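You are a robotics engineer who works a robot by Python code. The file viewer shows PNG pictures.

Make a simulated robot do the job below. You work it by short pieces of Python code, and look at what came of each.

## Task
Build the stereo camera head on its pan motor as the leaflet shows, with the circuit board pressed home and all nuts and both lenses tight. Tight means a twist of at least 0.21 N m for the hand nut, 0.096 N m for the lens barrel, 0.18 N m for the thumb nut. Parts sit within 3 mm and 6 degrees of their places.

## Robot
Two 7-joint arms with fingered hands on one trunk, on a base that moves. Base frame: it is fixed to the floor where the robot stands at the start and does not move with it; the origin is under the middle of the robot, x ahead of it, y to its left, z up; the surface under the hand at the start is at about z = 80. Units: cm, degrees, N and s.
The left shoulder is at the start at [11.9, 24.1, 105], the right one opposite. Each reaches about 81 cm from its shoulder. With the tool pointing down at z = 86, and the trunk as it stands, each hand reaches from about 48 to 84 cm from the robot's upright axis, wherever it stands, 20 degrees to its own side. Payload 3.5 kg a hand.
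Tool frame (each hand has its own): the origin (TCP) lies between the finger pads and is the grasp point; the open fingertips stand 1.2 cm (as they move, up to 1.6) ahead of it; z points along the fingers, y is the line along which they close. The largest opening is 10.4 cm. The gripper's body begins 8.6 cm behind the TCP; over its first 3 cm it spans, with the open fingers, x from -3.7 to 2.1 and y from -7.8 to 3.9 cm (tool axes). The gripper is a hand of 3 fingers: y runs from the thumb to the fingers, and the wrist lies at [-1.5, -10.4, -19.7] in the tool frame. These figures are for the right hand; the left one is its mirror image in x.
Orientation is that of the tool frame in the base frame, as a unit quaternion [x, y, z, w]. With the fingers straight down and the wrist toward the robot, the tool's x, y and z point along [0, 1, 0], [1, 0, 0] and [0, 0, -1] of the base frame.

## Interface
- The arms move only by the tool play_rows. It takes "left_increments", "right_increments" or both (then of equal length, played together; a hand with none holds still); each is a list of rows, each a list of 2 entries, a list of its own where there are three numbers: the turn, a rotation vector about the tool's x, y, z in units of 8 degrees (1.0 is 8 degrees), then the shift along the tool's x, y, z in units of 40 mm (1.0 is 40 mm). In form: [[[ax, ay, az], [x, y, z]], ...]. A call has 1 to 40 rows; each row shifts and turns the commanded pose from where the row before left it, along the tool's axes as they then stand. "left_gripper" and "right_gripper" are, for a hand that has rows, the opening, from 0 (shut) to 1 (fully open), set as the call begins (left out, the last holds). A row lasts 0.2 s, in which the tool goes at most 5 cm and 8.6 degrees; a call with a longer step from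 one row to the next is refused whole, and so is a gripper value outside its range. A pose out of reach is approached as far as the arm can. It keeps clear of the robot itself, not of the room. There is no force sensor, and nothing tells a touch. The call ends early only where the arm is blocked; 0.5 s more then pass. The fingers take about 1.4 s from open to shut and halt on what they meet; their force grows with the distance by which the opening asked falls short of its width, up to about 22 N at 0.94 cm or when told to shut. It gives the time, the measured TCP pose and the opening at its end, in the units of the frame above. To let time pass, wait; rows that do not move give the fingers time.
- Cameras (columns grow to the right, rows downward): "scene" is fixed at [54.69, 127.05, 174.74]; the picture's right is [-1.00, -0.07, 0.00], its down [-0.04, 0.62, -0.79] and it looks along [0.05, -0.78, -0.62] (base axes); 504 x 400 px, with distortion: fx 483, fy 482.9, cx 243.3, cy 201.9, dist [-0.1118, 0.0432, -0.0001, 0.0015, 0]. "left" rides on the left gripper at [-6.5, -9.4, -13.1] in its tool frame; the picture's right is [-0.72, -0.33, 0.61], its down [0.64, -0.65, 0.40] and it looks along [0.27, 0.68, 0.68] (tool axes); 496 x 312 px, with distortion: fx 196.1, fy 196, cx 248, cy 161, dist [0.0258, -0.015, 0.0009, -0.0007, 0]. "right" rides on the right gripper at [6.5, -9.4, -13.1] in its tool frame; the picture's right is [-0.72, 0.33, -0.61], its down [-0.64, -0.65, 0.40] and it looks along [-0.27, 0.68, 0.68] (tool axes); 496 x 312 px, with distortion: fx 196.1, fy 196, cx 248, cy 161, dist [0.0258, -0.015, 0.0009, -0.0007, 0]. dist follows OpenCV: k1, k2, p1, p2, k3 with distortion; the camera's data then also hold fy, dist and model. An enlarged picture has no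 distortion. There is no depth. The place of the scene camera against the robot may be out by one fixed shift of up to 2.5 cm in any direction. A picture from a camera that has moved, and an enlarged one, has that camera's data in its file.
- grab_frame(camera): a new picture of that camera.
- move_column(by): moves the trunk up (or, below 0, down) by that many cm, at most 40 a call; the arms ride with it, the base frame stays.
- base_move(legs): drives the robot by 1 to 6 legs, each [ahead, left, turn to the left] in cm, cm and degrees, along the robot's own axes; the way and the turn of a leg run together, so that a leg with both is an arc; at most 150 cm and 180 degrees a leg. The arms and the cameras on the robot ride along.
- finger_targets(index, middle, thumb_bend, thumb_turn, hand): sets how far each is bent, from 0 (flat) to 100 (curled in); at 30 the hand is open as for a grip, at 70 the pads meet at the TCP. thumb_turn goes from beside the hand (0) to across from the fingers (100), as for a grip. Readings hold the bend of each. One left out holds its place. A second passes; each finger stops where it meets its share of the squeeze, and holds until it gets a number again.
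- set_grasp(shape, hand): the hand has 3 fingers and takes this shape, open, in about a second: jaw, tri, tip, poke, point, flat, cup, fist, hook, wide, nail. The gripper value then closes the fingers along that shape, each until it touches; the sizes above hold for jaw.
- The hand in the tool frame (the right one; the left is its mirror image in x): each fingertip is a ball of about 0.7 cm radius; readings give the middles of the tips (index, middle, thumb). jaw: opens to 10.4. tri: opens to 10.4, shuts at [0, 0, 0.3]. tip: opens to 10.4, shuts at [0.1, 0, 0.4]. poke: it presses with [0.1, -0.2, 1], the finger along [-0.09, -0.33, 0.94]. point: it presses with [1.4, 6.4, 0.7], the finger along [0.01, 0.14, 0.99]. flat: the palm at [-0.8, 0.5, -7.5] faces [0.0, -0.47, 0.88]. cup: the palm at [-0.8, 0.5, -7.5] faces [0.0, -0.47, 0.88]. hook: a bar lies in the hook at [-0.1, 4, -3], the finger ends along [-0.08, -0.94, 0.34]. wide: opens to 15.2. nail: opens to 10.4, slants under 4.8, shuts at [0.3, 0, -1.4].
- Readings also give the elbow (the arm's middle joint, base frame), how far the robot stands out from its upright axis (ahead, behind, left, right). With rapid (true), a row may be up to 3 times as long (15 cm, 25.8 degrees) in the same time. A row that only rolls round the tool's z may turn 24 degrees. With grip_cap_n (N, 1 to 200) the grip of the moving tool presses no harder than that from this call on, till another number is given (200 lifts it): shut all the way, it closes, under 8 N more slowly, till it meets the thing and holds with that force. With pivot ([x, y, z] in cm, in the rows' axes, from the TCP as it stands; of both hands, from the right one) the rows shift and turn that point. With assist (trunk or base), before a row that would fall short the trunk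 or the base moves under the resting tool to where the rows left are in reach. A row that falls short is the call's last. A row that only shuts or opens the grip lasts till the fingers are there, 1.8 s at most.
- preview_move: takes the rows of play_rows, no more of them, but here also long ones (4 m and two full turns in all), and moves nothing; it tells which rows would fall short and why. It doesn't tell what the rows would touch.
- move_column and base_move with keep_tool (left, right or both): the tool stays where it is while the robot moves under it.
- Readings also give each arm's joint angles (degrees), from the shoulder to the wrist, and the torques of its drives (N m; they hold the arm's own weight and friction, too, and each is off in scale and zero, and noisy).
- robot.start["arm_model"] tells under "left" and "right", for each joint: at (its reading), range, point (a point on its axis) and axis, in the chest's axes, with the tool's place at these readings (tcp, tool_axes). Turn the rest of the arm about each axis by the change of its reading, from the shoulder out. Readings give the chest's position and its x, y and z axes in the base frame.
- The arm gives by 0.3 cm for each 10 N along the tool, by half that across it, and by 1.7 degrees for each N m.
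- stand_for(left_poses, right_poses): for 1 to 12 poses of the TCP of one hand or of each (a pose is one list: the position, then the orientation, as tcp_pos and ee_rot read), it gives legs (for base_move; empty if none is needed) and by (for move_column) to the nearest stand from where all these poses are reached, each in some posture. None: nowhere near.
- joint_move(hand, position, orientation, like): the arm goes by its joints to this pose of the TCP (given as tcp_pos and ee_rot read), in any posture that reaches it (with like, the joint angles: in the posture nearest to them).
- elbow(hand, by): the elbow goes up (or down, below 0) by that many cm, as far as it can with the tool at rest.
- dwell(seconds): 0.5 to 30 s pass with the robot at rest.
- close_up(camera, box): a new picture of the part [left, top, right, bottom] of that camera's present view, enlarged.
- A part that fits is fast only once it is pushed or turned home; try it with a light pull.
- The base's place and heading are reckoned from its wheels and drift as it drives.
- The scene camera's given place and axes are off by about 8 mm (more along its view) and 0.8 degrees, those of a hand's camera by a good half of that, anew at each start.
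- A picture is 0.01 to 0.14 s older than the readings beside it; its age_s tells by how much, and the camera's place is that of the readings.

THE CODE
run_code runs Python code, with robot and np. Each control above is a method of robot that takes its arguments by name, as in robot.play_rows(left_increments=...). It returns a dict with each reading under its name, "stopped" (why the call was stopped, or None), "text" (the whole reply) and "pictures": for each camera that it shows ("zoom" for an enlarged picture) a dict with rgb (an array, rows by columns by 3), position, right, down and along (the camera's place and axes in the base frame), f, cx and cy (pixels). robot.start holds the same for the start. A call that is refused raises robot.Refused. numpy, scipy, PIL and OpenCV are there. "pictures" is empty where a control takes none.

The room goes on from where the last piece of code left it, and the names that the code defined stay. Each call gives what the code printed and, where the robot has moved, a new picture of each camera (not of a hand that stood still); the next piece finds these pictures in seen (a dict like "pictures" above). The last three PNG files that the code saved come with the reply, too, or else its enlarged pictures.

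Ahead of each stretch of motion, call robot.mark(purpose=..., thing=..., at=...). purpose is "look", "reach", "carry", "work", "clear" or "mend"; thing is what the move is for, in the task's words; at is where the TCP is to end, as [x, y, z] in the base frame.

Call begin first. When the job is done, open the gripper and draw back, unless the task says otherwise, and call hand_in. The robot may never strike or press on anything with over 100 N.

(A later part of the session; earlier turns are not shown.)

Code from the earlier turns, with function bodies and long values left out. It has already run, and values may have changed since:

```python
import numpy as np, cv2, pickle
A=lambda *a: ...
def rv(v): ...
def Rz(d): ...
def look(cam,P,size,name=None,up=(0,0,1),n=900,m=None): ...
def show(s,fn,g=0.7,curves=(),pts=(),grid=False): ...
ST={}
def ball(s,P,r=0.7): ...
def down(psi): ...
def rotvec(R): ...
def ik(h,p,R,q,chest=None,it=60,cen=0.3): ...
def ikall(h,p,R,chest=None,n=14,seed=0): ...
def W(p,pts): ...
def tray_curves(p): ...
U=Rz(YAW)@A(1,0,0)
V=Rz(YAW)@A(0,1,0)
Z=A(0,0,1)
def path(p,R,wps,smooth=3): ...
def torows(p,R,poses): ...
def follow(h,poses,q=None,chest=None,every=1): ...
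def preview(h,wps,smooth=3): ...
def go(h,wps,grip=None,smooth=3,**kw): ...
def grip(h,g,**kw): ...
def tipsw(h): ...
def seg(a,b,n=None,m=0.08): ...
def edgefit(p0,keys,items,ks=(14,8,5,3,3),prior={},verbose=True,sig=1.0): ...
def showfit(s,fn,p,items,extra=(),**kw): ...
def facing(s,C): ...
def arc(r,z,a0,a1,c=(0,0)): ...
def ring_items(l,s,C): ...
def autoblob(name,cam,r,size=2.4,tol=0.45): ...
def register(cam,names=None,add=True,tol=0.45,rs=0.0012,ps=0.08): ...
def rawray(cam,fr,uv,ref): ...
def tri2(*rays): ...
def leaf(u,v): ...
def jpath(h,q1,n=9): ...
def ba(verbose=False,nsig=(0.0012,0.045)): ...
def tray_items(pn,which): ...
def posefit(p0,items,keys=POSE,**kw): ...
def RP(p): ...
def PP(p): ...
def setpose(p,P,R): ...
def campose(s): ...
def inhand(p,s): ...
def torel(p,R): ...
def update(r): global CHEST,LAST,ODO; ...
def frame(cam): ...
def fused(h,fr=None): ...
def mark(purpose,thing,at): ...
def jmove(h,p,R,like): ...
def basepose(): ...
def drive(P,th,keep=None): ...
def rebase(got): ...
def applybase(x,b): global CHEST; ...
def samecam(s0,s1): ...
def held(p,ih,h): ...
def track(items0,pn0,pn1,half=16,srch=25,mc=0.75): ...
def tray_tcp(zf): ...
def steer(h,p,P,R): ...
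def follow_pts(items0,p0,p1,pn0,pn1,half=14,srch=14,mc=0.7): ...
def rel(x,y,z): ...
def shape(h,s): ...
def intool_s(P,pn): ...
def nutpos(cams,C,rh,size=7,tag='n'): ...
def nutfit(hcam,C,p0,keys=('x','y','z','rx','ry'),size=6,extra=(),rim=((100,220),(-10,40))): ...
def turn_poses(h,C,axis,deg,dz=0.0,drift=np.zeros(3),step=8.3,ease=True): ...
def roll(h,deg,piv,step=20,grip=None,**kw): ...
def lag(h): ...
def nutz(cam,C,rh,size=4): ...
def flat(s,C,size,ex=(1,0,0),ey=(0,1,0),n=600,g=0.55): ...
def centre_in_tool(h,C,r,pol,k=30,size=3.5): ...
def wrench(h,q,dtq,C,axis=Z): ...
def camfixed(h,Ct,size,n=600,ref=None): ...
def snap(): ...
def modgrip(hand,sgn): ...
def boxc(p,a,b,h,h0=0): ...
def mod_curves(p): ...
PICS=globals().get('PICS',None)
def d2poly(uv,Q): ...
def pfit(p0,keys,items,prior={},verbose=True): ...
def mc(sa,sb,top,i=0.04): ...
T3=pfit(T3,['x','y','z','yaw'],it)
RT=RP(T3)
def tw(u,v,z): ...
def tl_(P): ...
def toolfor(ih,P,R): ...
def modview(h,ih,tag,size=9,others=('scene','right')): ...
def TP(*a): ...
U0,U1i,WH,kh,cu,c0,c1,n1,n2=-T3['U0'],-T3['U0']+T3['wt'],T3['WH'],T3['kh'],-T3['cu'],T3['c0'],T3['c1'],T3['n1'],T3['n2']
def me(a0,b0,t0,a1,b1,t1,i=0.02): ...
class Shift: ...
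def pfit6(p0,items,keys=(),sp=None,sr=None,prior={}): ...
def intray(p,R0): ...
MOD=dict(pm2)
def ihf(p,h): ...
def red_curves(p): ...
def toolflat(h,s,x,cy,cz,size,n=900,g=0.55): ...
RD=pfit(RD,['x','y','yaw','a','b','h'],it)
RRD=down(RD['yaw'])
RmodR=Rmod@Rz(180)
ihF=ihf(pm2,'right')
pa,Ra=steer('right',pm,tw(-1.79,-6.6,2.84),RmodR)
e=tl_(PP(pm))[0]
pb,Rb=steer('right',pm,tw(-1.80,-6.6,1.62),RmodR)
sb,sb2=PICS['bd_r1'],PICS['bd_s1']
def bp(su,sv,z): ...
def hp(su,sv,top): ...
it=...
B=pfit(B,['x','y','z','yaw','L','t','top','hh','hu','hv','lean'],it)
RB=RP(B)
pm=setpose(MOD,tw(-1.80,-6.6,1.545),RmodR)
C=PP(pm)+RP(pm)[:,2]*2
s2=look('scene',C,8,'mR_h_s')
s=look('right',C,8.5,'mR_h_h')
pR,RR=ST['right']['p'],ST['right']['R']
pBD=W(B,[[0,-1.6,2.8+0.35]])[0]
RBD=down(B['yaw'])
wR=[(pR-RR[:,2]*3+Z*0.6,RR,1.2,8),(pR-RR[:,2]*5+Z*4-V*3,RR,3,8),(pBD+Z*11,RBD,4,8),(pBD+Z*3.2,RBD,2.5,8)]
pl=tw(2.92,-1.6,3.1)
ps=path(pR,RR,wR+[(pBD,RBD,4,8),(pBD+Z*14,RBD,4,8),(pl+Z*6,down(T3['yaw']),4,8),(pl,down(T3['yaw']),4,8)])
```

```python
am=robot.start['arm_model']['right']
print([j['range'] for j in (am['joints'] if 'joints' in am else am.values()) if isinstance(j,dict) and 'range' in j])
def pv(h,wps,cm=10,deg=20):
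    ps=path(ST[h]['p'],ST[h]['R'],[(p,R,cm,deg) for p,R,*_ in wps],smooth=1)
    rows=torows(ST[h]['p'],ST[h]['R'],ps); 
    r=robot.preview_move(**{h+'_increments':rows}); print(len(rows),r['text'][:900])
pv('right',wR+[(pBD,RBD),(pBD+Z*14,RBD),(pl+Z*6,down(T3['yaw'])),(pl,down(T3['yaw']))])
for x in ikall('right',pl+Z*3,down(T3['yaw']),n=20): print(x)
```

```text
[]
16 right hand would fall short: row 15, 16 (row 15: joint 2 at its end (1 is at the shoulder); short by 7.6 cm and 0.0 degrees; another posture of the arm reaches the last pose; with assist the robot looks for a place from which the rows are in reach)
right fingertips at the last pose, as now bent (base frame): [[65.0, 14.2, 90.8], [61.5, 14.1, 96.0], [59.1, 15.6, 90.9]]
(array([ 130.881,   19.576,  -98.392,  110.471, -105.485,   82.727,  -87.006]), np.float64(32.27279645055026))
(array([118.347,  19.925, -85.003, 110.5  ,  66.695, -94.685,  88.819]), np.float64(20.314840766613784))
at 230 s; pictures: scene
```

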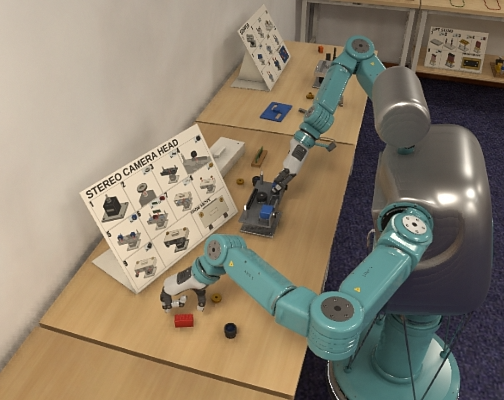

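```python
pH=pBD+Z*12
sols=ikall('right',pH,RBD,n=24)
for x in sols: print(x)
q_ret=follow('right',path(pR,RR,wR[:2]))
keepq=ST['right']['q'].copy()
for q0 in ([100,60,-85,100,75,-80,60],[70,55,-40,100,70,-90,60],[45,60,0,100,70,-80,55]):
    q1=ik('right',pH,RBD,A(*q0),cen=0.0); print(q1); q1=q1[0]
    ST['right']['q']=q_ret; jpath('right',q1); ST['right']['q']=keepq
    follow('right',path(pH,RBD,[(pBD,RBD,4,8),(pBD+Z*14,RBD,4,8),(pl+Z*6,down(T3['yaw']),4,8),(pl,down(T3['yaw']),4,8)]),q=q1)
```

```text
(array([ 99.223,  65.003, -61.632, 102.821,  69.955, -81.991,  35.256]), np.float64(33.00868284765117))
(array([ 115.93 ,   67.173,  -83.126,  102.793, -104.959,   74.719, -142.432]), np.float64(29.56754742032126))
(array([-23.384, 119.64 ,  43.357, 102.811,  88.552, -54.704,  40.766]), np.float64(27.360490416928315))
(array([  91.554,  -20.674,   51.16 ,  102.785,  -44.257, -108.98 ,  -56.27 ]), np.float64(2.3262540051547056))
  own IK: worst err 0.00, least margin 6, end q [-24. 126.  64. 138.  98. -38. -13.]
(array([111.787,  66.903, -77.881, 102.825,  73.871, -76.428,  37.105]), np.float64(1.2859287513051043e-06), np.float64(38.572086816397075))
0.0 tcp [52.  9. 99.] z [ 0.51 -0.1  -0.86] elbow [ 26. -23. 119.] wrist [ 41.  -0. 116.]
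0.12 tcp [ 55.  -2. 101.] z [ 0.46 -0.26 -0.85] elbow [ 20. -25. 119.] wrist [ 41.  -6. 118.]
0.25 tcp [ 55. -11. 103.] z [ 0.38 -0.31 -0.87] elbow [ 15. -26. 116.] wrist [ 40. -13. 119.]
0.38 tcp [ 54. -18. 102.] z [ 0.3  -0.26 -0.92] elbow [ 13. -27. 113.] wrist [ 38. -18. 119.]
0.5 tcp [ 53. -22. 100.] z [ 0.25 -0.15 -0.96] elbow [ 12. -28. 109.] wrist [ 38. -22. 117.]
0.62 tcp [ 54. -23.  97.] z [ 0.2  -0.02 -0.98] elbow [ 14. -28. 105.] wrist [ 40. -24. 114.]
0.75 tcp [ 57. -22.  95.] z [ 0.14  0.06 -0.99] elbow [ 18. -28. 104.] wrist [ 44. -24. 113.]
0.88 tcp [ 59. -20.  94.] z [ 0.07  0.07 -0.99] elbow [ 22. -28. 104.] wrist [ 47. -21. 113.]
1.0 tcp [ 62. -19.  95.] z [ 0.  0. -1.] elbow [ 26. -27. 107.] wrist [ 51. -18. 115.]
  own IK: worst err 0.00, least margin 29, end q [125.  20. -98. 112.  69. -84.  95.]
(array([ 83.904,  59.103, -39.957, 102.815,  62.941, -91.103,  31.282]), np.float64(6.795956455583623e-06), np.float64(23.896681679815998))
0.0 tcp [52.  9. 99.] z [ 0.51 -0.1  -0.86] elbow [ 26. -23. 119.] wrist [ 41.  -0. 116.]
0.12 tcp [ 55.  -2. 102.] z [ 0.48 -0.27 -0.83] elbow [ 20. -25. 118.] wrist [ 41.  -6. 119.]
0.25 tcp [ 55. -11. 103.] z [ 0.41 -0.35 -0.84] elbow [ 16. -26. 115.] wrist [ 40. -12. 120.]
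0.38 tcp [ 54. -19. 103.] z [ 0.33 -0.33 -0.88] elbow [ 14. -27. 112.] wrist [ 39. -17. 119.]
0.5 tcp [ 53. -23. 101.] z [ 0.26 -0.25 -0.93] elbow [ 13. -28. 107.] wrist [ 38. -21. 118.]
0.62 tcp [ 54. -25.  99.] z [ 0.2  -0.14 -0.97] elbow [ 15. -28. 103.] wrist [ 40. -24. 116.]
0.75 tcp [ 56. -25.  96.] z [ 0.14 -0.04 -0.99] elbow [ 19. -28. 100.] wrist [ 43. -24. 114.]
0.88 tcp [ 59. -22.  95.] z [ 0.07  0.01 -1.  ] elbow [ 23. -27.  99.] wrist [ 47. -22. 114.]
1.0 tcp [ 62. -19.  95.] z [ 0.  0. -1.] elbow [ 28. -26. 100.] wrist [ 51. -18. 115.]
  own IK: worst err 0.00, least margin 29, end q [125.  20. -98. 112.  69. -84.  95.]
(array([ 77.596,  54.064, -29.335, 102.813,  57.931, -96.816,  28.035]), np.float64(1.4125185155607265e-07), np.float64(18.18371588062209))
0.0 tcp [52.  9. 99.] z [ 0.51 -0.1  -0.86] elbow [ 26. -23. 119.] wrist [ 41.  -0. 116.]
0.12 tcp [ 55.  -2. 102.] z [ 0.49 -0.27 -0.83] elbow [ 20. -25. 118.] wrist [ 41.  -6. 119.]
0.25 tcp [ 55. -12. 104.] z [ 0.42 -0.36 -0.83] elbow [ 16. -27. 115.] wrist [ 40. -12. 120.]
0.38 tcp [ 54. -19. 104.] z [ 0.34 -0.36 -0.87] elbow [ 14. -28. 111.] wrist [ 38. -17. 120.]
0.5 tcp [ 53. -24. 102.] z [ 0.27 -0.29 -0.92] elbow [ 14. -28. 106.] wrist [ 38. -22. 118.]
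0.62 tcp [ 54. -26.  99.] z [ 0.2  -0.18 -0.96] elbow [ 15. -28. 102.] wrist [ 39. -24. 116.]
0.75 tcp [ 55. -26.  96.] z [ 0.14 -0.07 -0.99] elbow [ 19. -28.  99.] wrist [ 42. -24. 114.]
0.88 tcp [ 58. -23.  95.] z [ 0.07 -0.   -1.  ] elbow [ 24. -27.  97.] wrist [ 47. -23. 114.]
1.0 tcp [ 62. -19.  95.] z [ 0.  0. -1.] elbow [ 30. -25.  98.] wrist [ 51. -18. 115.]
  own IK: worst err 0.00, least margin 29, end q [125.  20. -98. 112.  69. -84.  95.]
at 230 s; pictures: none, as the robot has not moved
```

```python
mark('clear','camera module',wR[1][0])
go('right',wR[:2])
mark('reach','circuit board',pBD+Z*3)
pH=pBD+Z*10
jmove('right',pH,RBD,A(111.8,66.9,-77.9,102.8,73.9,-76.4,37.1))
shape('right','jaw')
go('right',[(pBD+Z*2.6,RBD,1.6,8)],grip=0.25)
def bd_curves(p,z0=1.136): 
    return [W(p,[[su*p['t'],-p['L'],z0],[su*p['t'],-p['L'],p['top']],[su*p['t'],p['L'],p['top']],[su*p['t'],p['L'],z0],[su*p['t'],-p['L'],z0]]) for su in (-1,1)]
try: print(register('right',['tnR']))
except Exception as e: print(e)
s=look('right',W(B,[[0,0,2.5]])[0],12,'bd_r2'); show(s,'a.png',curves=bd_curves(B),grid=True)
s2=look('scene',W(B,[[0,0,3.5]])[0],12,'bd_s2'); show(s2,'b.png',curves=bd_curves(B)+[ball(s2,t) for t in tipsw('right')],grid=True)
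pm=setpose(MOD,tw(-1.80,-6.6,1.545),RmodR)
s3=look('scene',tw(-3,0,2),15,'t_s15'); show(s3,'c.png',curves=boxc(pm,pm['a'],pm['b'],pm['h']))
print((tipsw('right')-PP(B))@RB)
```

```text
right t=232.2 stop=None cmd=[51.952  8.503 99.018] real-cmd=[0.097 0.008 0.026] rot=[ 0.079 -0.154  0.164] gap=4.67 bend=[52.0, 93.0, 52.0, 100.0]
   tips=[[-0.07, 3.06, 0.37], [-0.94, -0.45, -4.68], [-0.03, -3.04, 0.33]] q=[-16.1 128.4  54.1 137.5 100.4 -31.4 -14.8] tq=[ 8.92  3.15  6.02 -2.06  0.06  0.43  0.01]
right t=236.4 stop=None cmd=[ 61.63  -19.253  93.08 ] real-cmd=[-0.019 -0.059 -0.008] rot=[ 0.291 -0.173  0.143] gap=4.67 bend=[52.0, 93.0, 52.0, 100.0]
   tips=[[-0.07, 3.06, 0.37], [-0.94, -0.45, -4.68], [-0.03, -3.04, 0.33]] q=[104.   67.4 -72.6 103.8  71.  -75.1  37.2] tq=[11.35  0.73  8.32  0.01 -0.12  0.41  0.03]
right t=239.3 stop=None cmd=[ 61.63  -19.253  85.68 ] real-cmd=[-0.116 -0.028 -0.035] rot=[ 0.294 -0.26   0.176] gap=2.55 bend=[62.0, 61.0, 60.0, 100.0]
   tips=[[0.57, 1.8, 0.38], [-1.08, 1.92, 0.3], [0.02, -1.9, 0.35]] q=[ 96.   69.1 -77.3 105.9  64.2 -64.7  41.3] tq=[11.5   2.46  8.27  0.24 -0.12  0.38  0.04]
register r85 shift [-0.045  0.047 -0.011] rot [0.009 0.012 0.013] {'tnR': [-0.0, 0.0]}
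r85
[[ 1.692 -1.075  5.345]
 [ 1.817 -2.725  5.415]
 [-2.006 -1.636  5.359]]
at 239 s; pictures: scene, right, a.png, b.png, c.png
```

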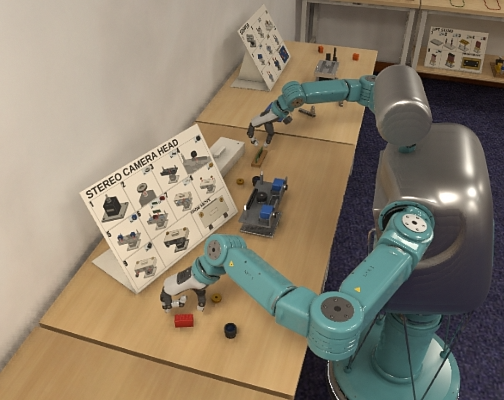

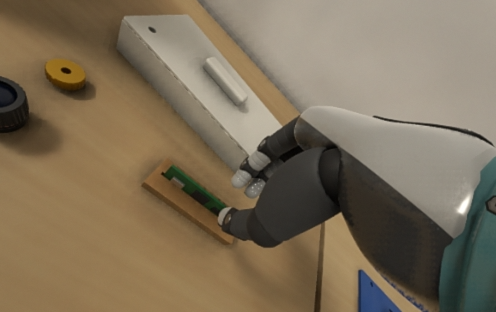

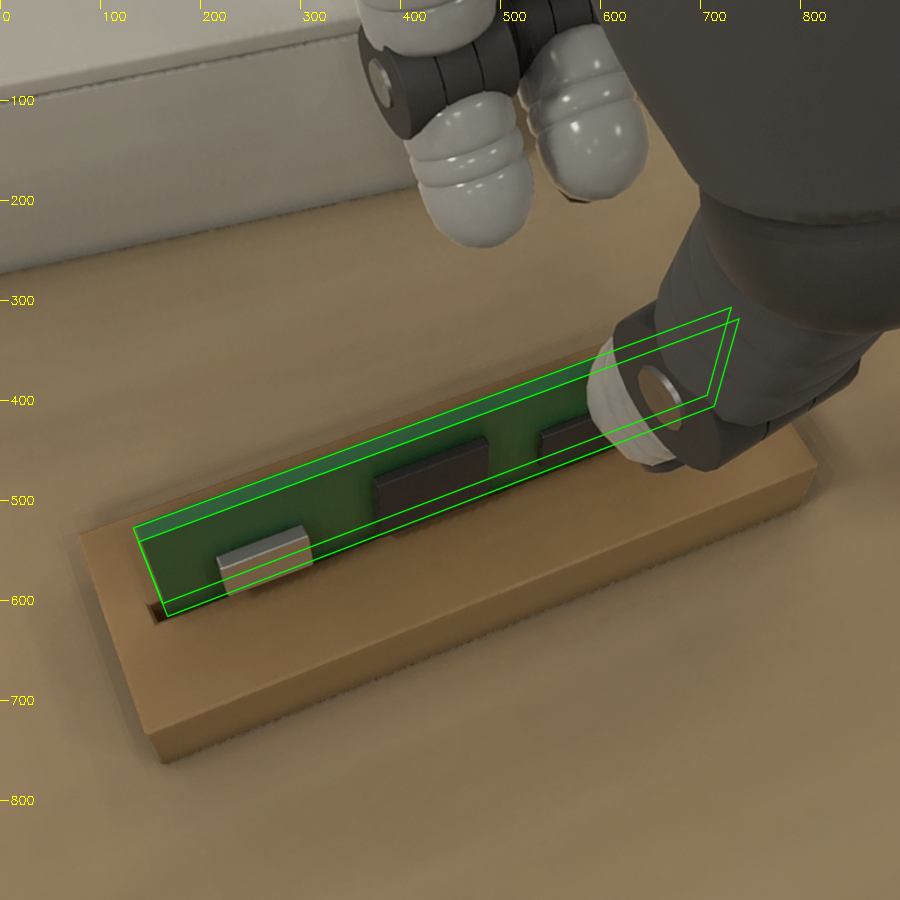

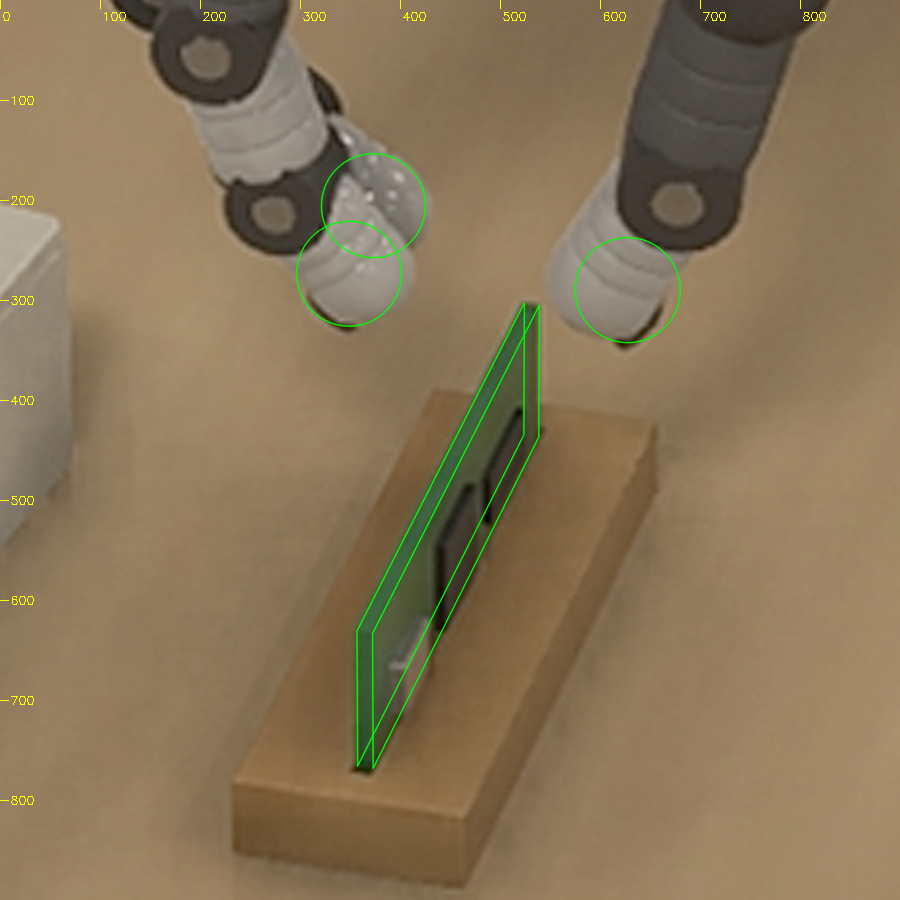

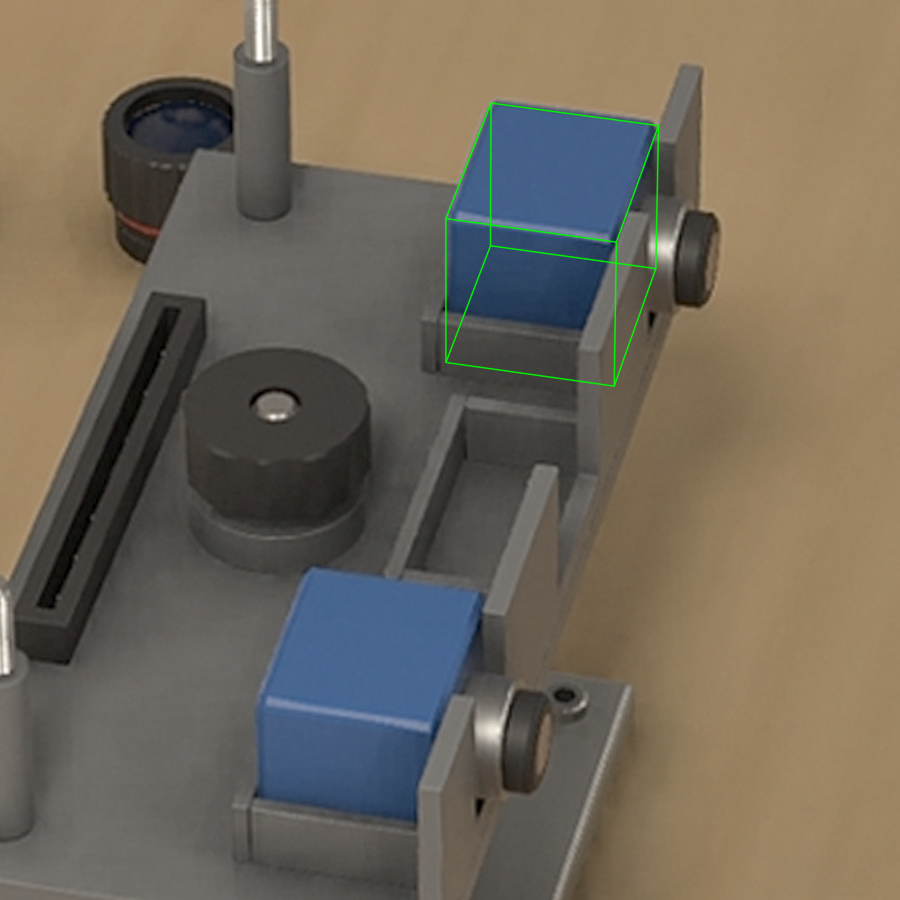

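```python
pf,Rf=fused('left')
tgt=W(RD,[[0.08,0.12,1.9+0.35]])[0]+0.8*(ST['left']['p']-pf)
mark('reach','projector',tgt)
go('left',[(tgt,RRD,1.2,5)])
print((tipsw('left')-PP(RD))@RP(RD))
grip('left',0.0,grip_cap_n=16)
print((tipsw('left')-PP(RD))@RP(RD))
try: print(register('left',['tnL']))
except Exception as e: print(e)
s=look('left',PP(RD)+Z*1.5,7,'red_l2'); show(s,'a.png',curves=boxc(RD,RD['a'],RD['b'],RD['h']),grid=True)
s2=look('scene',PP(RD)+Z*2,10,'red_s2'); show(s2,'b.png',curves=boxc(RD,RD['a'],RD['b'],RD['h']),grid=True)
```

```text
left t=240.9 stop=None cmd=[76.313 55.86  82.21 ] real-cmd=[-0.221 -0.116  0.137] rot=[ 0.09  -0.019  0.334] gap=6.18 bend=[46.0, 93.0, 47.0, 100.0]
   tips=[[-0.01, 3.82, 0.42], [0.85, -0.37, -4.74], [0.0, -3.94, 0.29]] q=[ 111.4   72.3 -102.3  107.    56.1  -63.5   64.8] tq=[ 9.49 -1.61  5.6   0.52 -0.78  0.26 -0.06]
[[ 3.864  0.047  1.929]
 [-0.334  0.875  7.088]
 [-3.896  0.012  2.055]]
left t=242.8 stop=None cmd=[76.313 55.86  82.21 ] real-cmd=[-0.224 -0.119  0.137] rot=[ 0.085 -0.014  0.331] gap=3.76 bend=[56.0, 97.0, 55.0, 100.0]
   tips=[[-0.08, 2.5, 0.38], [0.87, -0.39, -5.38], [0.04, -2.86, 0.27]] q=[ 111.4   72.3 -102.3  107.    56.1  -63.5   64.8] tq=[ 9.86 -1.09  5.92  0.34 -0.73  0.38 -0.1 ]
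[[ 2.541 -0.033  1.968]
 [-0.357  0.892  7.728]
 [-2.82   0.056  2.076]]
register l86 shift [-0.073  0.058 -0.009] rot [0.011 0.014 0.001] {'tnL': [-0.0, 0.0]}
l86
at 243 s; pictures: scene, left, a.png, b.png
```

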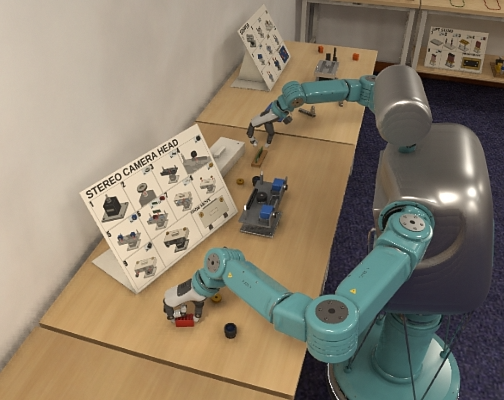

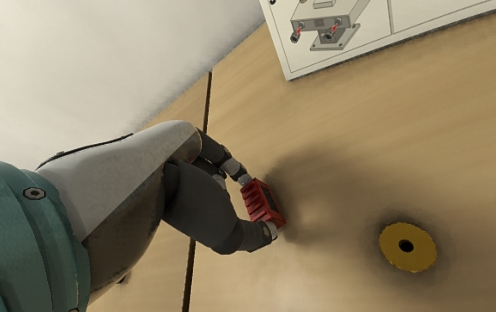

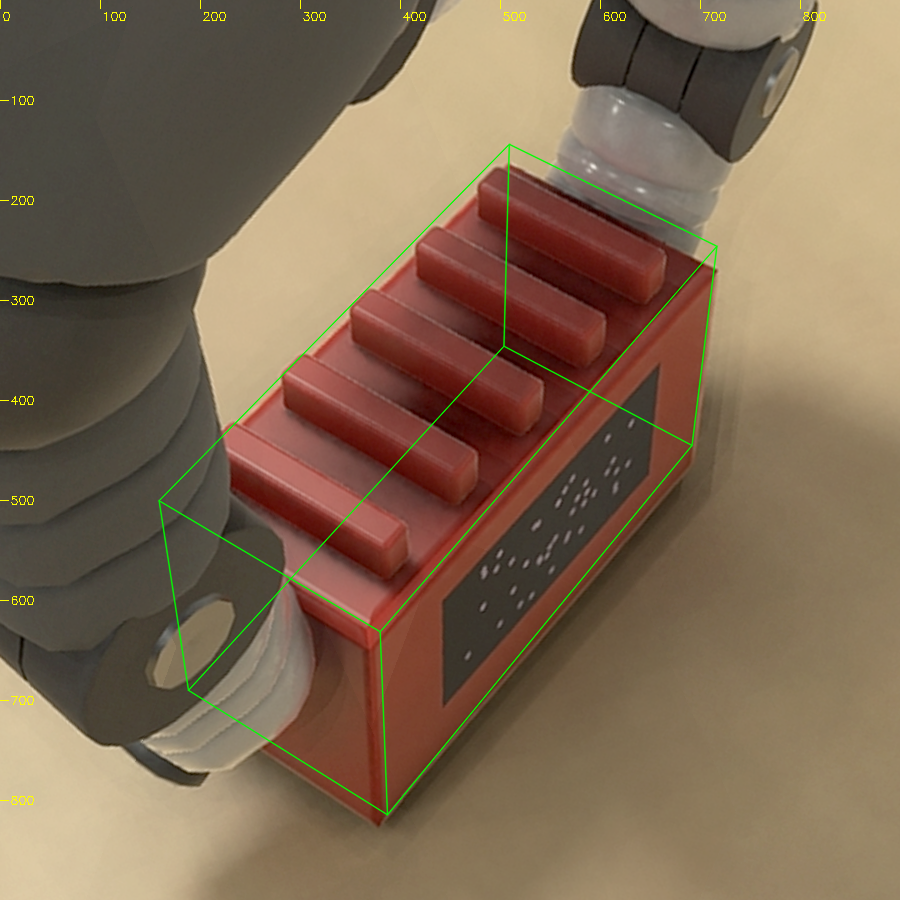

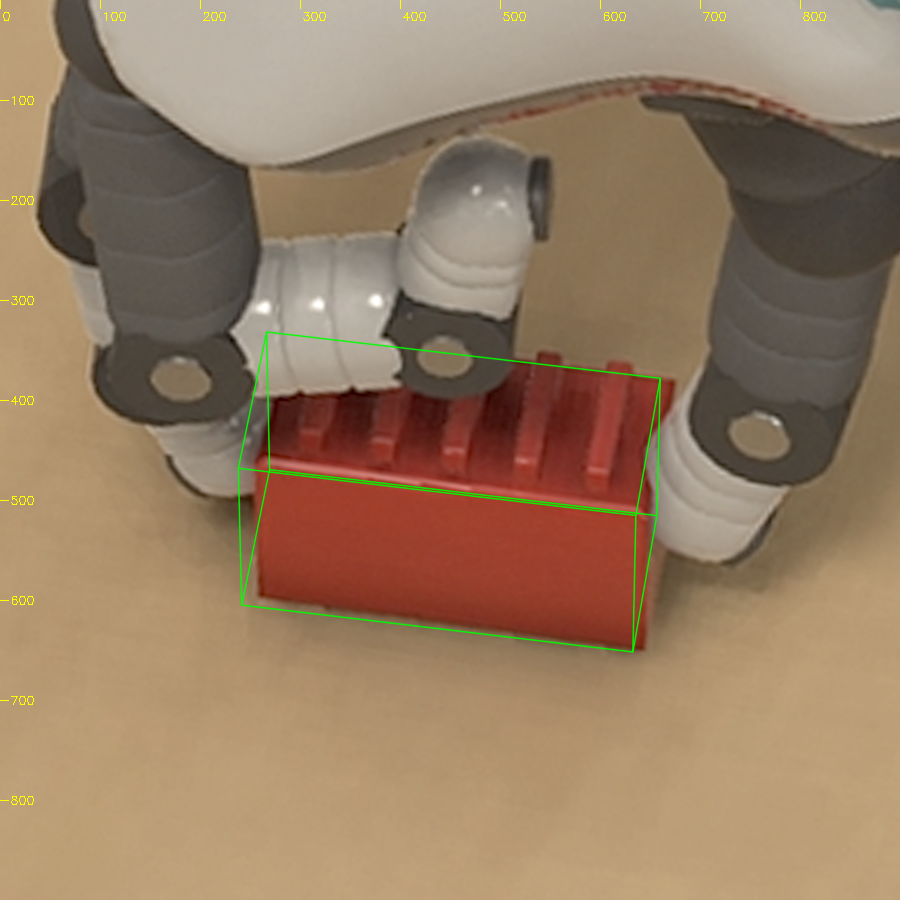

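```python
it=[(s,mc(-1,-1,1,.03),[(372,634)],3),(s,mc(1,-1,1,.02),[(717,269)],3),(s,mc(-1,-1,0,.02),[(380,825)],3),(s,mc(1,-1,0,.02),[(694,461)],3),(s,mc(1,1,1,.02),[(511,165)],4),
(s2,mc(1,1,1,.02),[(256,459)],3),(s2,mc(-1,1,1,.02),[(650,510)],3),(s2,mc(1,1,0,.02),[(260,596)],3),(s2,mc(-1,1,0,.02),[(645,649)],3),(s2,mc(-1,-1,1,.02),[(675,381)],3)]
RD2=pfit6(RD,it,keys=['a','b','h'],prior=dict(a=.05,b=.05,h=.05))
ihF=ihf(RD2,'left'); ihL=inhand(RD2,s); print(ihF)
Rred=RT@Rz(-90)   # window (-b) to the front
uc=0.5*(-4.837-2.726)
ph,Rh=toolfor(ihF,tw(uc+0.25,0,3.6),Rred); print(ph,Rh)
p0,R0=ST['left']['p'],ST['left']['R']
Rmid=R0@rv(0.55*rotvec(R0.T@Rh))
wps=[(p0+Z*1.5,R0,0.8,5),(p0+Z*7,R0,2.5,8),(A(64,37,98),Rmid,4,8),(ph+Z*3+V*3-U*0.5,Rh,3.5,8),(ph,Rh,1.5,5)]
preview('left',wps)
```

```text
dx [-0.152 -0.115  0.042 -0.326  0.257 -1.187  2.203  0.989  2.477] sd [0.018 0.022 0.036 0.608 0.451 0.32  0.013 0.016 0.032] res [0.6, -3.1, 0.4, 0.7, 0.3, -0.4, 0.9, -1.1, -0.0, 0.7, 0.4, -0.3, 1.7, -0.5, 0.3, 0.8, 0.6, 1.3, 0.8, 1.9, -0.3, 0.2, -0.1]
(array([-0.128, -0.208,  2.305]), array([[-0.027,  1.   ,  0.006],
       [ 1.   ,  0.026,  0.006],
       [ 0.006,  0.006, -1.   ]]))
[56.104 17.264 94.052] [[ 0.983 -0.186  0.005]
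 [-0.186 -0.983 -0.007]
 [ 0.006  0.006 -1.   ]]
  own IK: worst err 0.00, least margin 24, end q [105.  27. -72. 105. 100. -70. -10.]
25 rows: every row is in reach
left fingertips at the last pose, as now bent (base frame): [[55.6, 15.1, 93.7], [57.1, 17.8, 99.5], [56.7, 20.3, 93.8]]
at 243 s; pictures: scene
```

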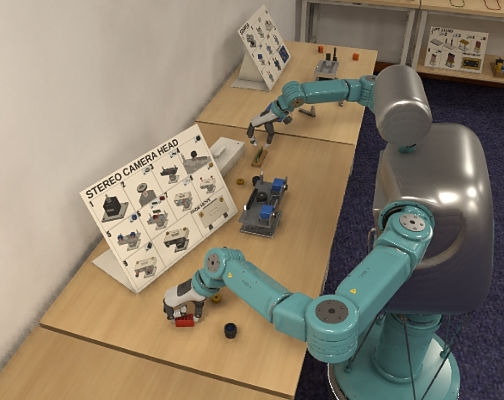

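```python
ph2,_=toolfor(ihF,tw(uc+0.4,0,1.6),Rred)
mark('carry','projector',ph2)
go('left',wps[:2])
if ST['left']['gap']>3.4:
    go('left',[wps[2],(ph+Z*2.5+V*2,Rh,3.5,8),(ph2+Z*2.5,Rh,1.6,5),(ph2,Rh,0.8,5)])
try: print(register('left',['sFL','sFR']))
except Exception as e: print(e)
pm=held(RD2,ihF,'left'); intray(pm,Rred)
C=PP(pm)+Z*0.7
s=look('left',C,8.5,'red_e_h'); show(s,'a.png',grid=True,g=0.55)
s2=look('scene',C,8,'red_e_s'); show(s2,'b.png',grid=True,g=0.6)
show(s,'c.png',g=0.5,curves=boxc(pm,pm['a'],pm['b'],pm['h'])+tray_curves(T3))
```

```text
left t=244.7 stop=None cmd=[76.313 55.86  89.21 ] real-cmd=[-0.284 -0.044  0.081] rot=[ 0.063 -0.043  0.275] gap=3.77 bend=[56.0, 100.0, 55.0, 100.0]
   tips=[[-0.08, 2.5, 0.38], [0.9, -0.29, -5.78], [-0.09, -2.81, 0.31]] q=[117.4  72.5 -96.4 106.9  63.6 -72.3  58.4] tq=[ 9.66 -2.64  5.92 -0.29 -0.74  0.45 -0.14]
left t=249.7 stop=None cmd=[56.251 17.232 92.052] real-cmd=[-0.04  -0.067  0.039] rot=[-0.013 -0.191  0.35 ] gap=3.52 bend=[55.0, 100.0, 55.0, 99.0]
   tips=[[0.13, 2.49, 0.42], [0.9, -0.29, -5.78], [-0.26, -2.78, 0.33]] q=[115.7  28.8 -87.5 106.4 106.6 -57.6 -12.2] tq=[12.57  0.15  5.89 -0.62  0.03  0.64 -0.11]
register l87 shift [-0.111 -0.03   0.002] rot [-0.01   0.035 -0.023] {'sFR': [0.01, -0.0]}
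l87
in tray [-3.4   -0.073  1.638] rot (about u,v,z) [ 0.028 -0.189  0.35 ]
at 250 s; pictures: scene, left, a.png, b.png, c.png
```

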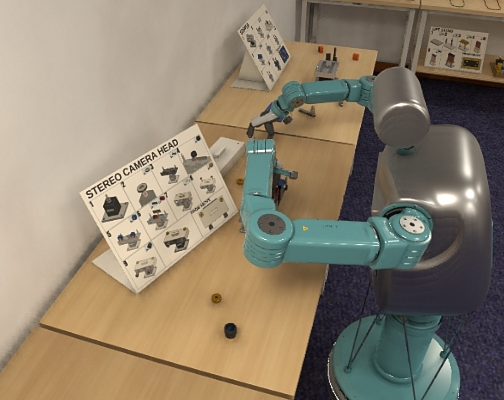

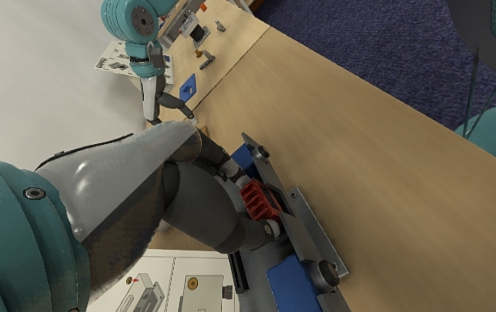

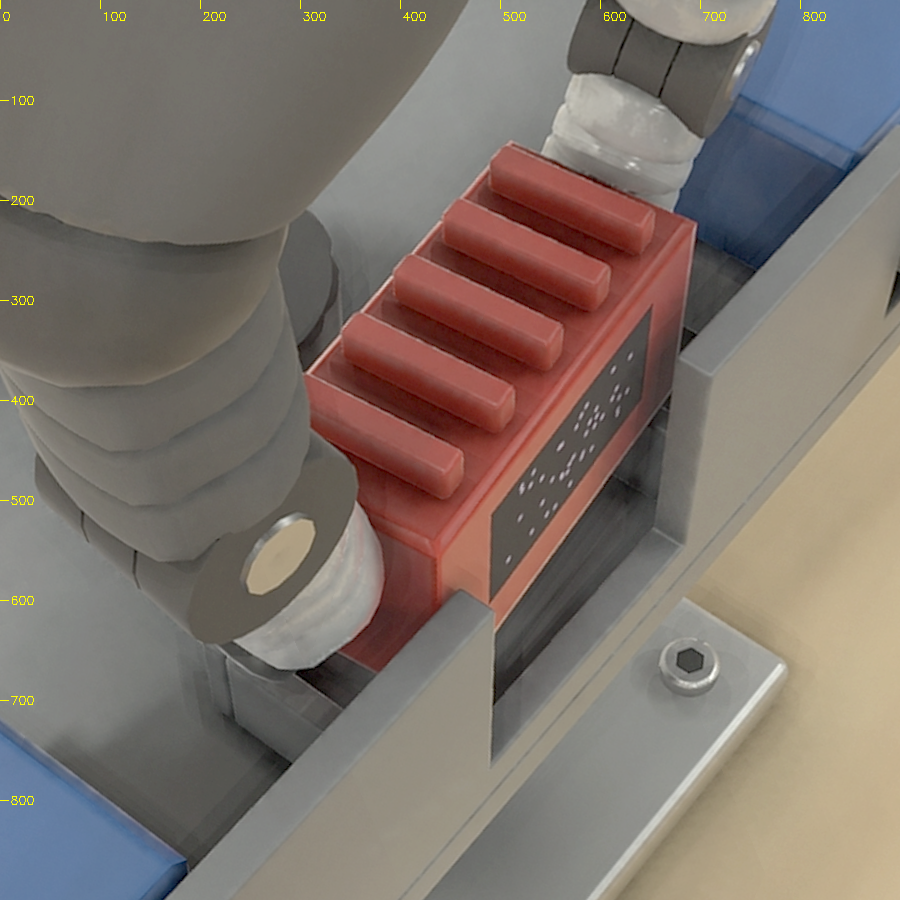

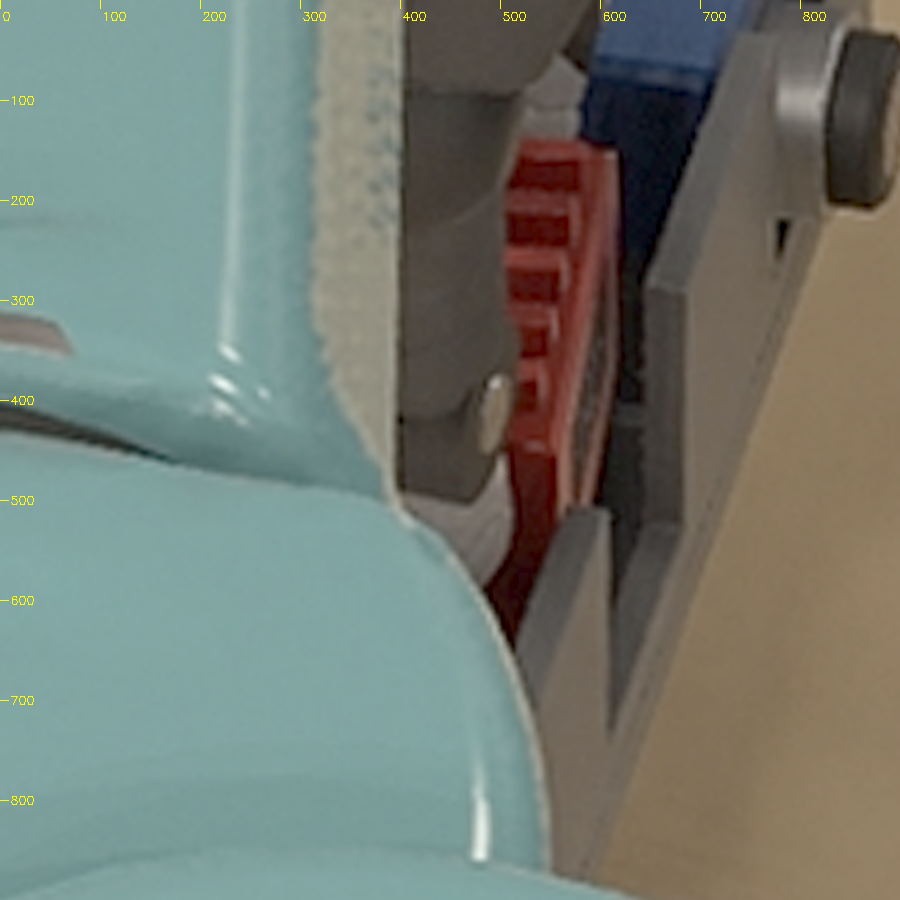

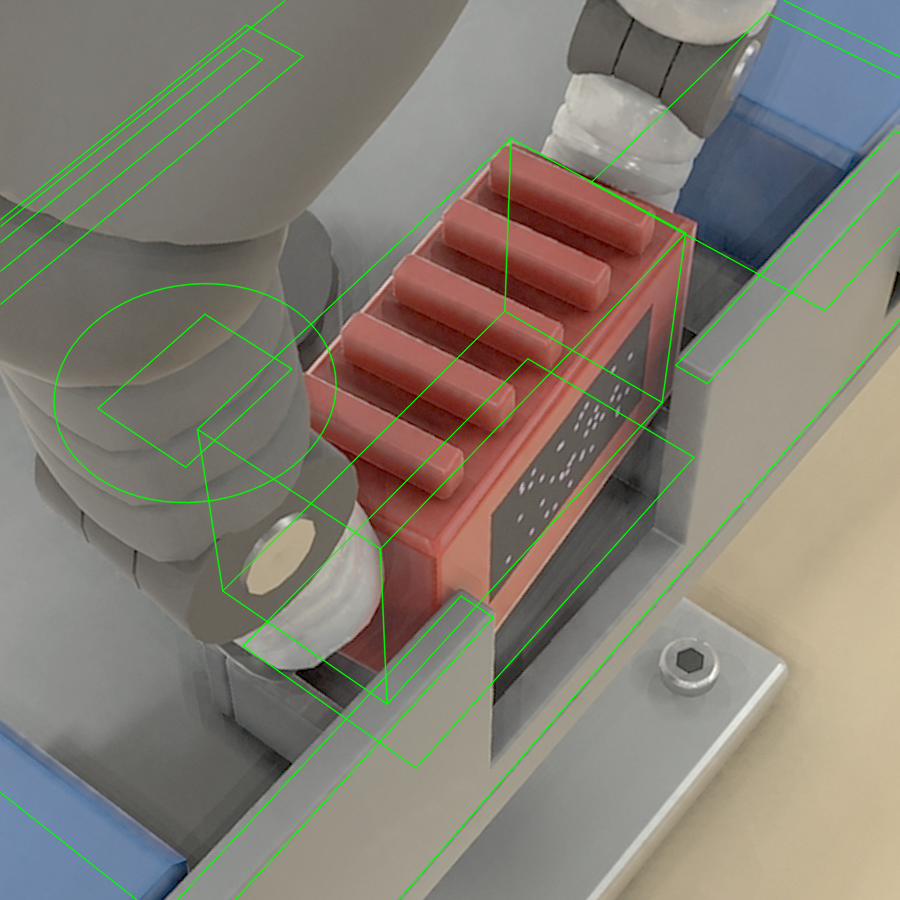

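```python
n0,sill=T3['n0'],T3['sill']
itT=[(s,TP(U0,n0,WH),[(494,612)],3),(s,TP(U1i,n0,WH),[(459,589)],3),(s,TP(U0,-n0,WH),[(711,376)],3),(s,TP(U1i,-n0,WH),[(680,358)],3),(s,TP(U0,n0,sill),[(491,765)],3),(s,TP(U0,-n0,sill),[(684,544)],3),(s,TP(U1i,-n0,sill),[(654,528)],3),
(s,[[U1i,2,WH],[U1i,6,WH]],[(190,873),(350,706)],2),(s,[[U1i,-2,WH],[U1i,-6,WH]],[(890,135)],2),(s,[[-2.7,T3['mv'],kh],[-4.8,T3['mv'],kh]],[(300,680),(335,703)],3)]
Th=pfit(T3,['x','y','z','yaw'],itT,prior=dict(x=.1,y=.1,z=.1,yaw=.15)); print('tray seen by hand cam - T3',tl_(PP(Th)))
sh=Shift(s,Th)
itM=[(sh,mc(-1,-1,1,.03),[(437,551)],3),(sh,mc(1,-1,1,.02),[(696,224)],3),(sh,mc(1,1,1,.02),[(512,143)],3),(sh,me(-1,1,1,1,1,1,.01),[(310,372),(470,188)],2),(sh,me(-1,-1,1,-1,-1,0,.03),[(439,605)],2),(sh,me(1,-1,1,1,-1,0,.01),[(686,330)],2),
(sh,me(-1,-1,0,1,-1,0,.01),[(496,628),(660,410)],2),(sh,me(-1,-1,0,-1,1,0,.01),[(345,655),(375,670)],2),
(s2,mc(1,-1,1,.02),[(613,151)],4),(s2,me(-1,-1,1,1,-1,1),[(562,455)],4),(s2,me(-1,-1,0,1,-1,0),[(616,385),(595,505)],3)]
pm2=pfit6(pm,itM); intray(pm2,Rred)
show(s,'a.png',g=0.5,curves=[c@sh.R.T+sh.t for c in boxc(pm2,pm2['a'],pm2['b'],pm2['h'])+tray_curves(T3)])
print(tl_(tipsw('left')))
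print(np.round(tl_(W(pm2,[[sa*pm2['a'],sb*pm2['b'],0] for sa in(-1,1) for sb in (-1,1)])),2))
```

```text
{'x': (59.464, 0.019), 'y': (16.709, 0.043), 'z': (88.245, 0.066), 'yaw': (-12.498, 0.131)} res [0.2, 0.4, -0.7, -0.1, 0.5, -0.4, 0.6, -0.4, 0.8, 0.7, 0.3, 0.8, -0.4, 1.2, 1.2, 0.3, 0.2, -0.1, -0.6, -0.2, -0.2, 1.0, -1.7]
tray seen by hand cam - T3 [[-0.013 -0.022  0.1  ]]
dx [-0.273 -0.073 -0.07   0.014  0.954  5.507] sd [0.02  0.039 0.049 0.534 0.584 0.256] res [-0.1, -0.3, -0.2, 1.9, -1.1, 1.0, 0.2, -0.4, -0.1, -0.6, -2.4, -0.7, 0.1, 0.8, -0.2, -0.5, 1.4, 1.0, 1.5]
in tray [-3.651 -0.202  1.568] rot (about u,v,z) [-0.149  0.749  5.857]
[[-3.073 -2.752  3.54 ]
 [-2.455  0.083  9.732]
 [-3.636  2.503  3.598]]
[[-4.86  1.89  1.58]
 [-2.89  2.09  1.55]
 [-4.41 -2.49  1.59]
 [-2.44 -2.29  1.56]]
at 250 s; pictures: a.png
```

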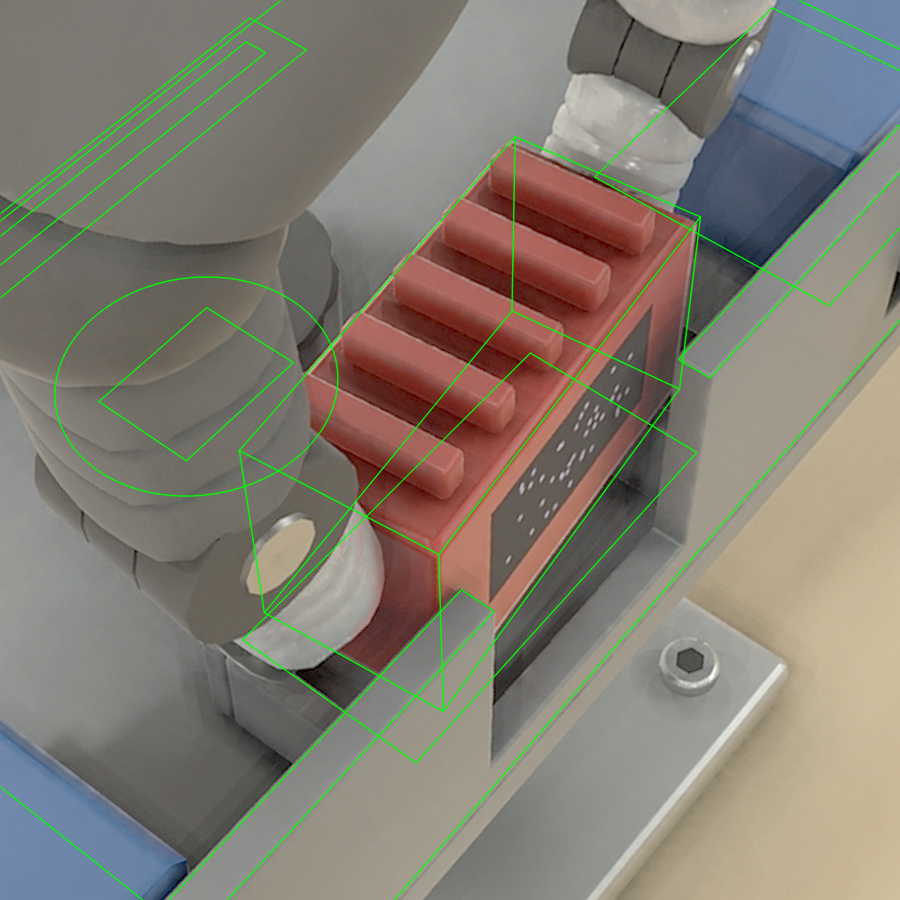

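```python
ihF=ihf(pm2,'left')
pa,Ra=steer('left',pm2,tw(uc+0.02,-0.02,1.42),Rred)
go('left',[(pa,Ra,0.15,1.5)])
try: print(register('left',['sFL','sFR']))
except Exception as e: print(e)
pm=held(RD2,ihF,'left'); intray(pm,Rred)
C=PP(pm)+Z*0.7
s=look('left',C,8.5,'red_f_h'); show(s,'a.png',grid=True,g=0.55)
s2=look('scene',C,8,'red_f_s'); show(s2,'b.png',grid=True,g=0.6)
show(s,'c.png',g=0.5,curves=[c@sh.R.T+sh.t for c in boxc(pm,pm['a'],pm['b'],pm['h'])+tray_curves(T3)])
```

```text
left t=251.2 stop=None cmd=[56.141 17.398 91.908] real-cmd=[-0.042 -0.12   0.103] rot=[-0.07  -0.029  0.257] gap=3.51 bend=[55.0, 100.0, 55.0, 100.0]
   tips=[[0.09, 2.6, 0.45], [0.9, -0.29, -5.78], [-0.09, -2.73, 0.34]] q=[113.8  28.2 -86.5 104.4 109.5 -59.5 -20.6] tq=[12.46 -0.7   6.06 -0.72  0.07  0.57 -0.11]
register l88 shift [-0.099 -0.01  -0.004] rot [-0.002  0.032 -0.02 ] {'sFR': [0.01, 0.0]}
l88
in tray [-3.75  -0.077  1.486] rot (about u,v,z) [-0.067  0.148 -0.093]
at 251 s; pictures: scene, left, a.png, b.png, c.png
```

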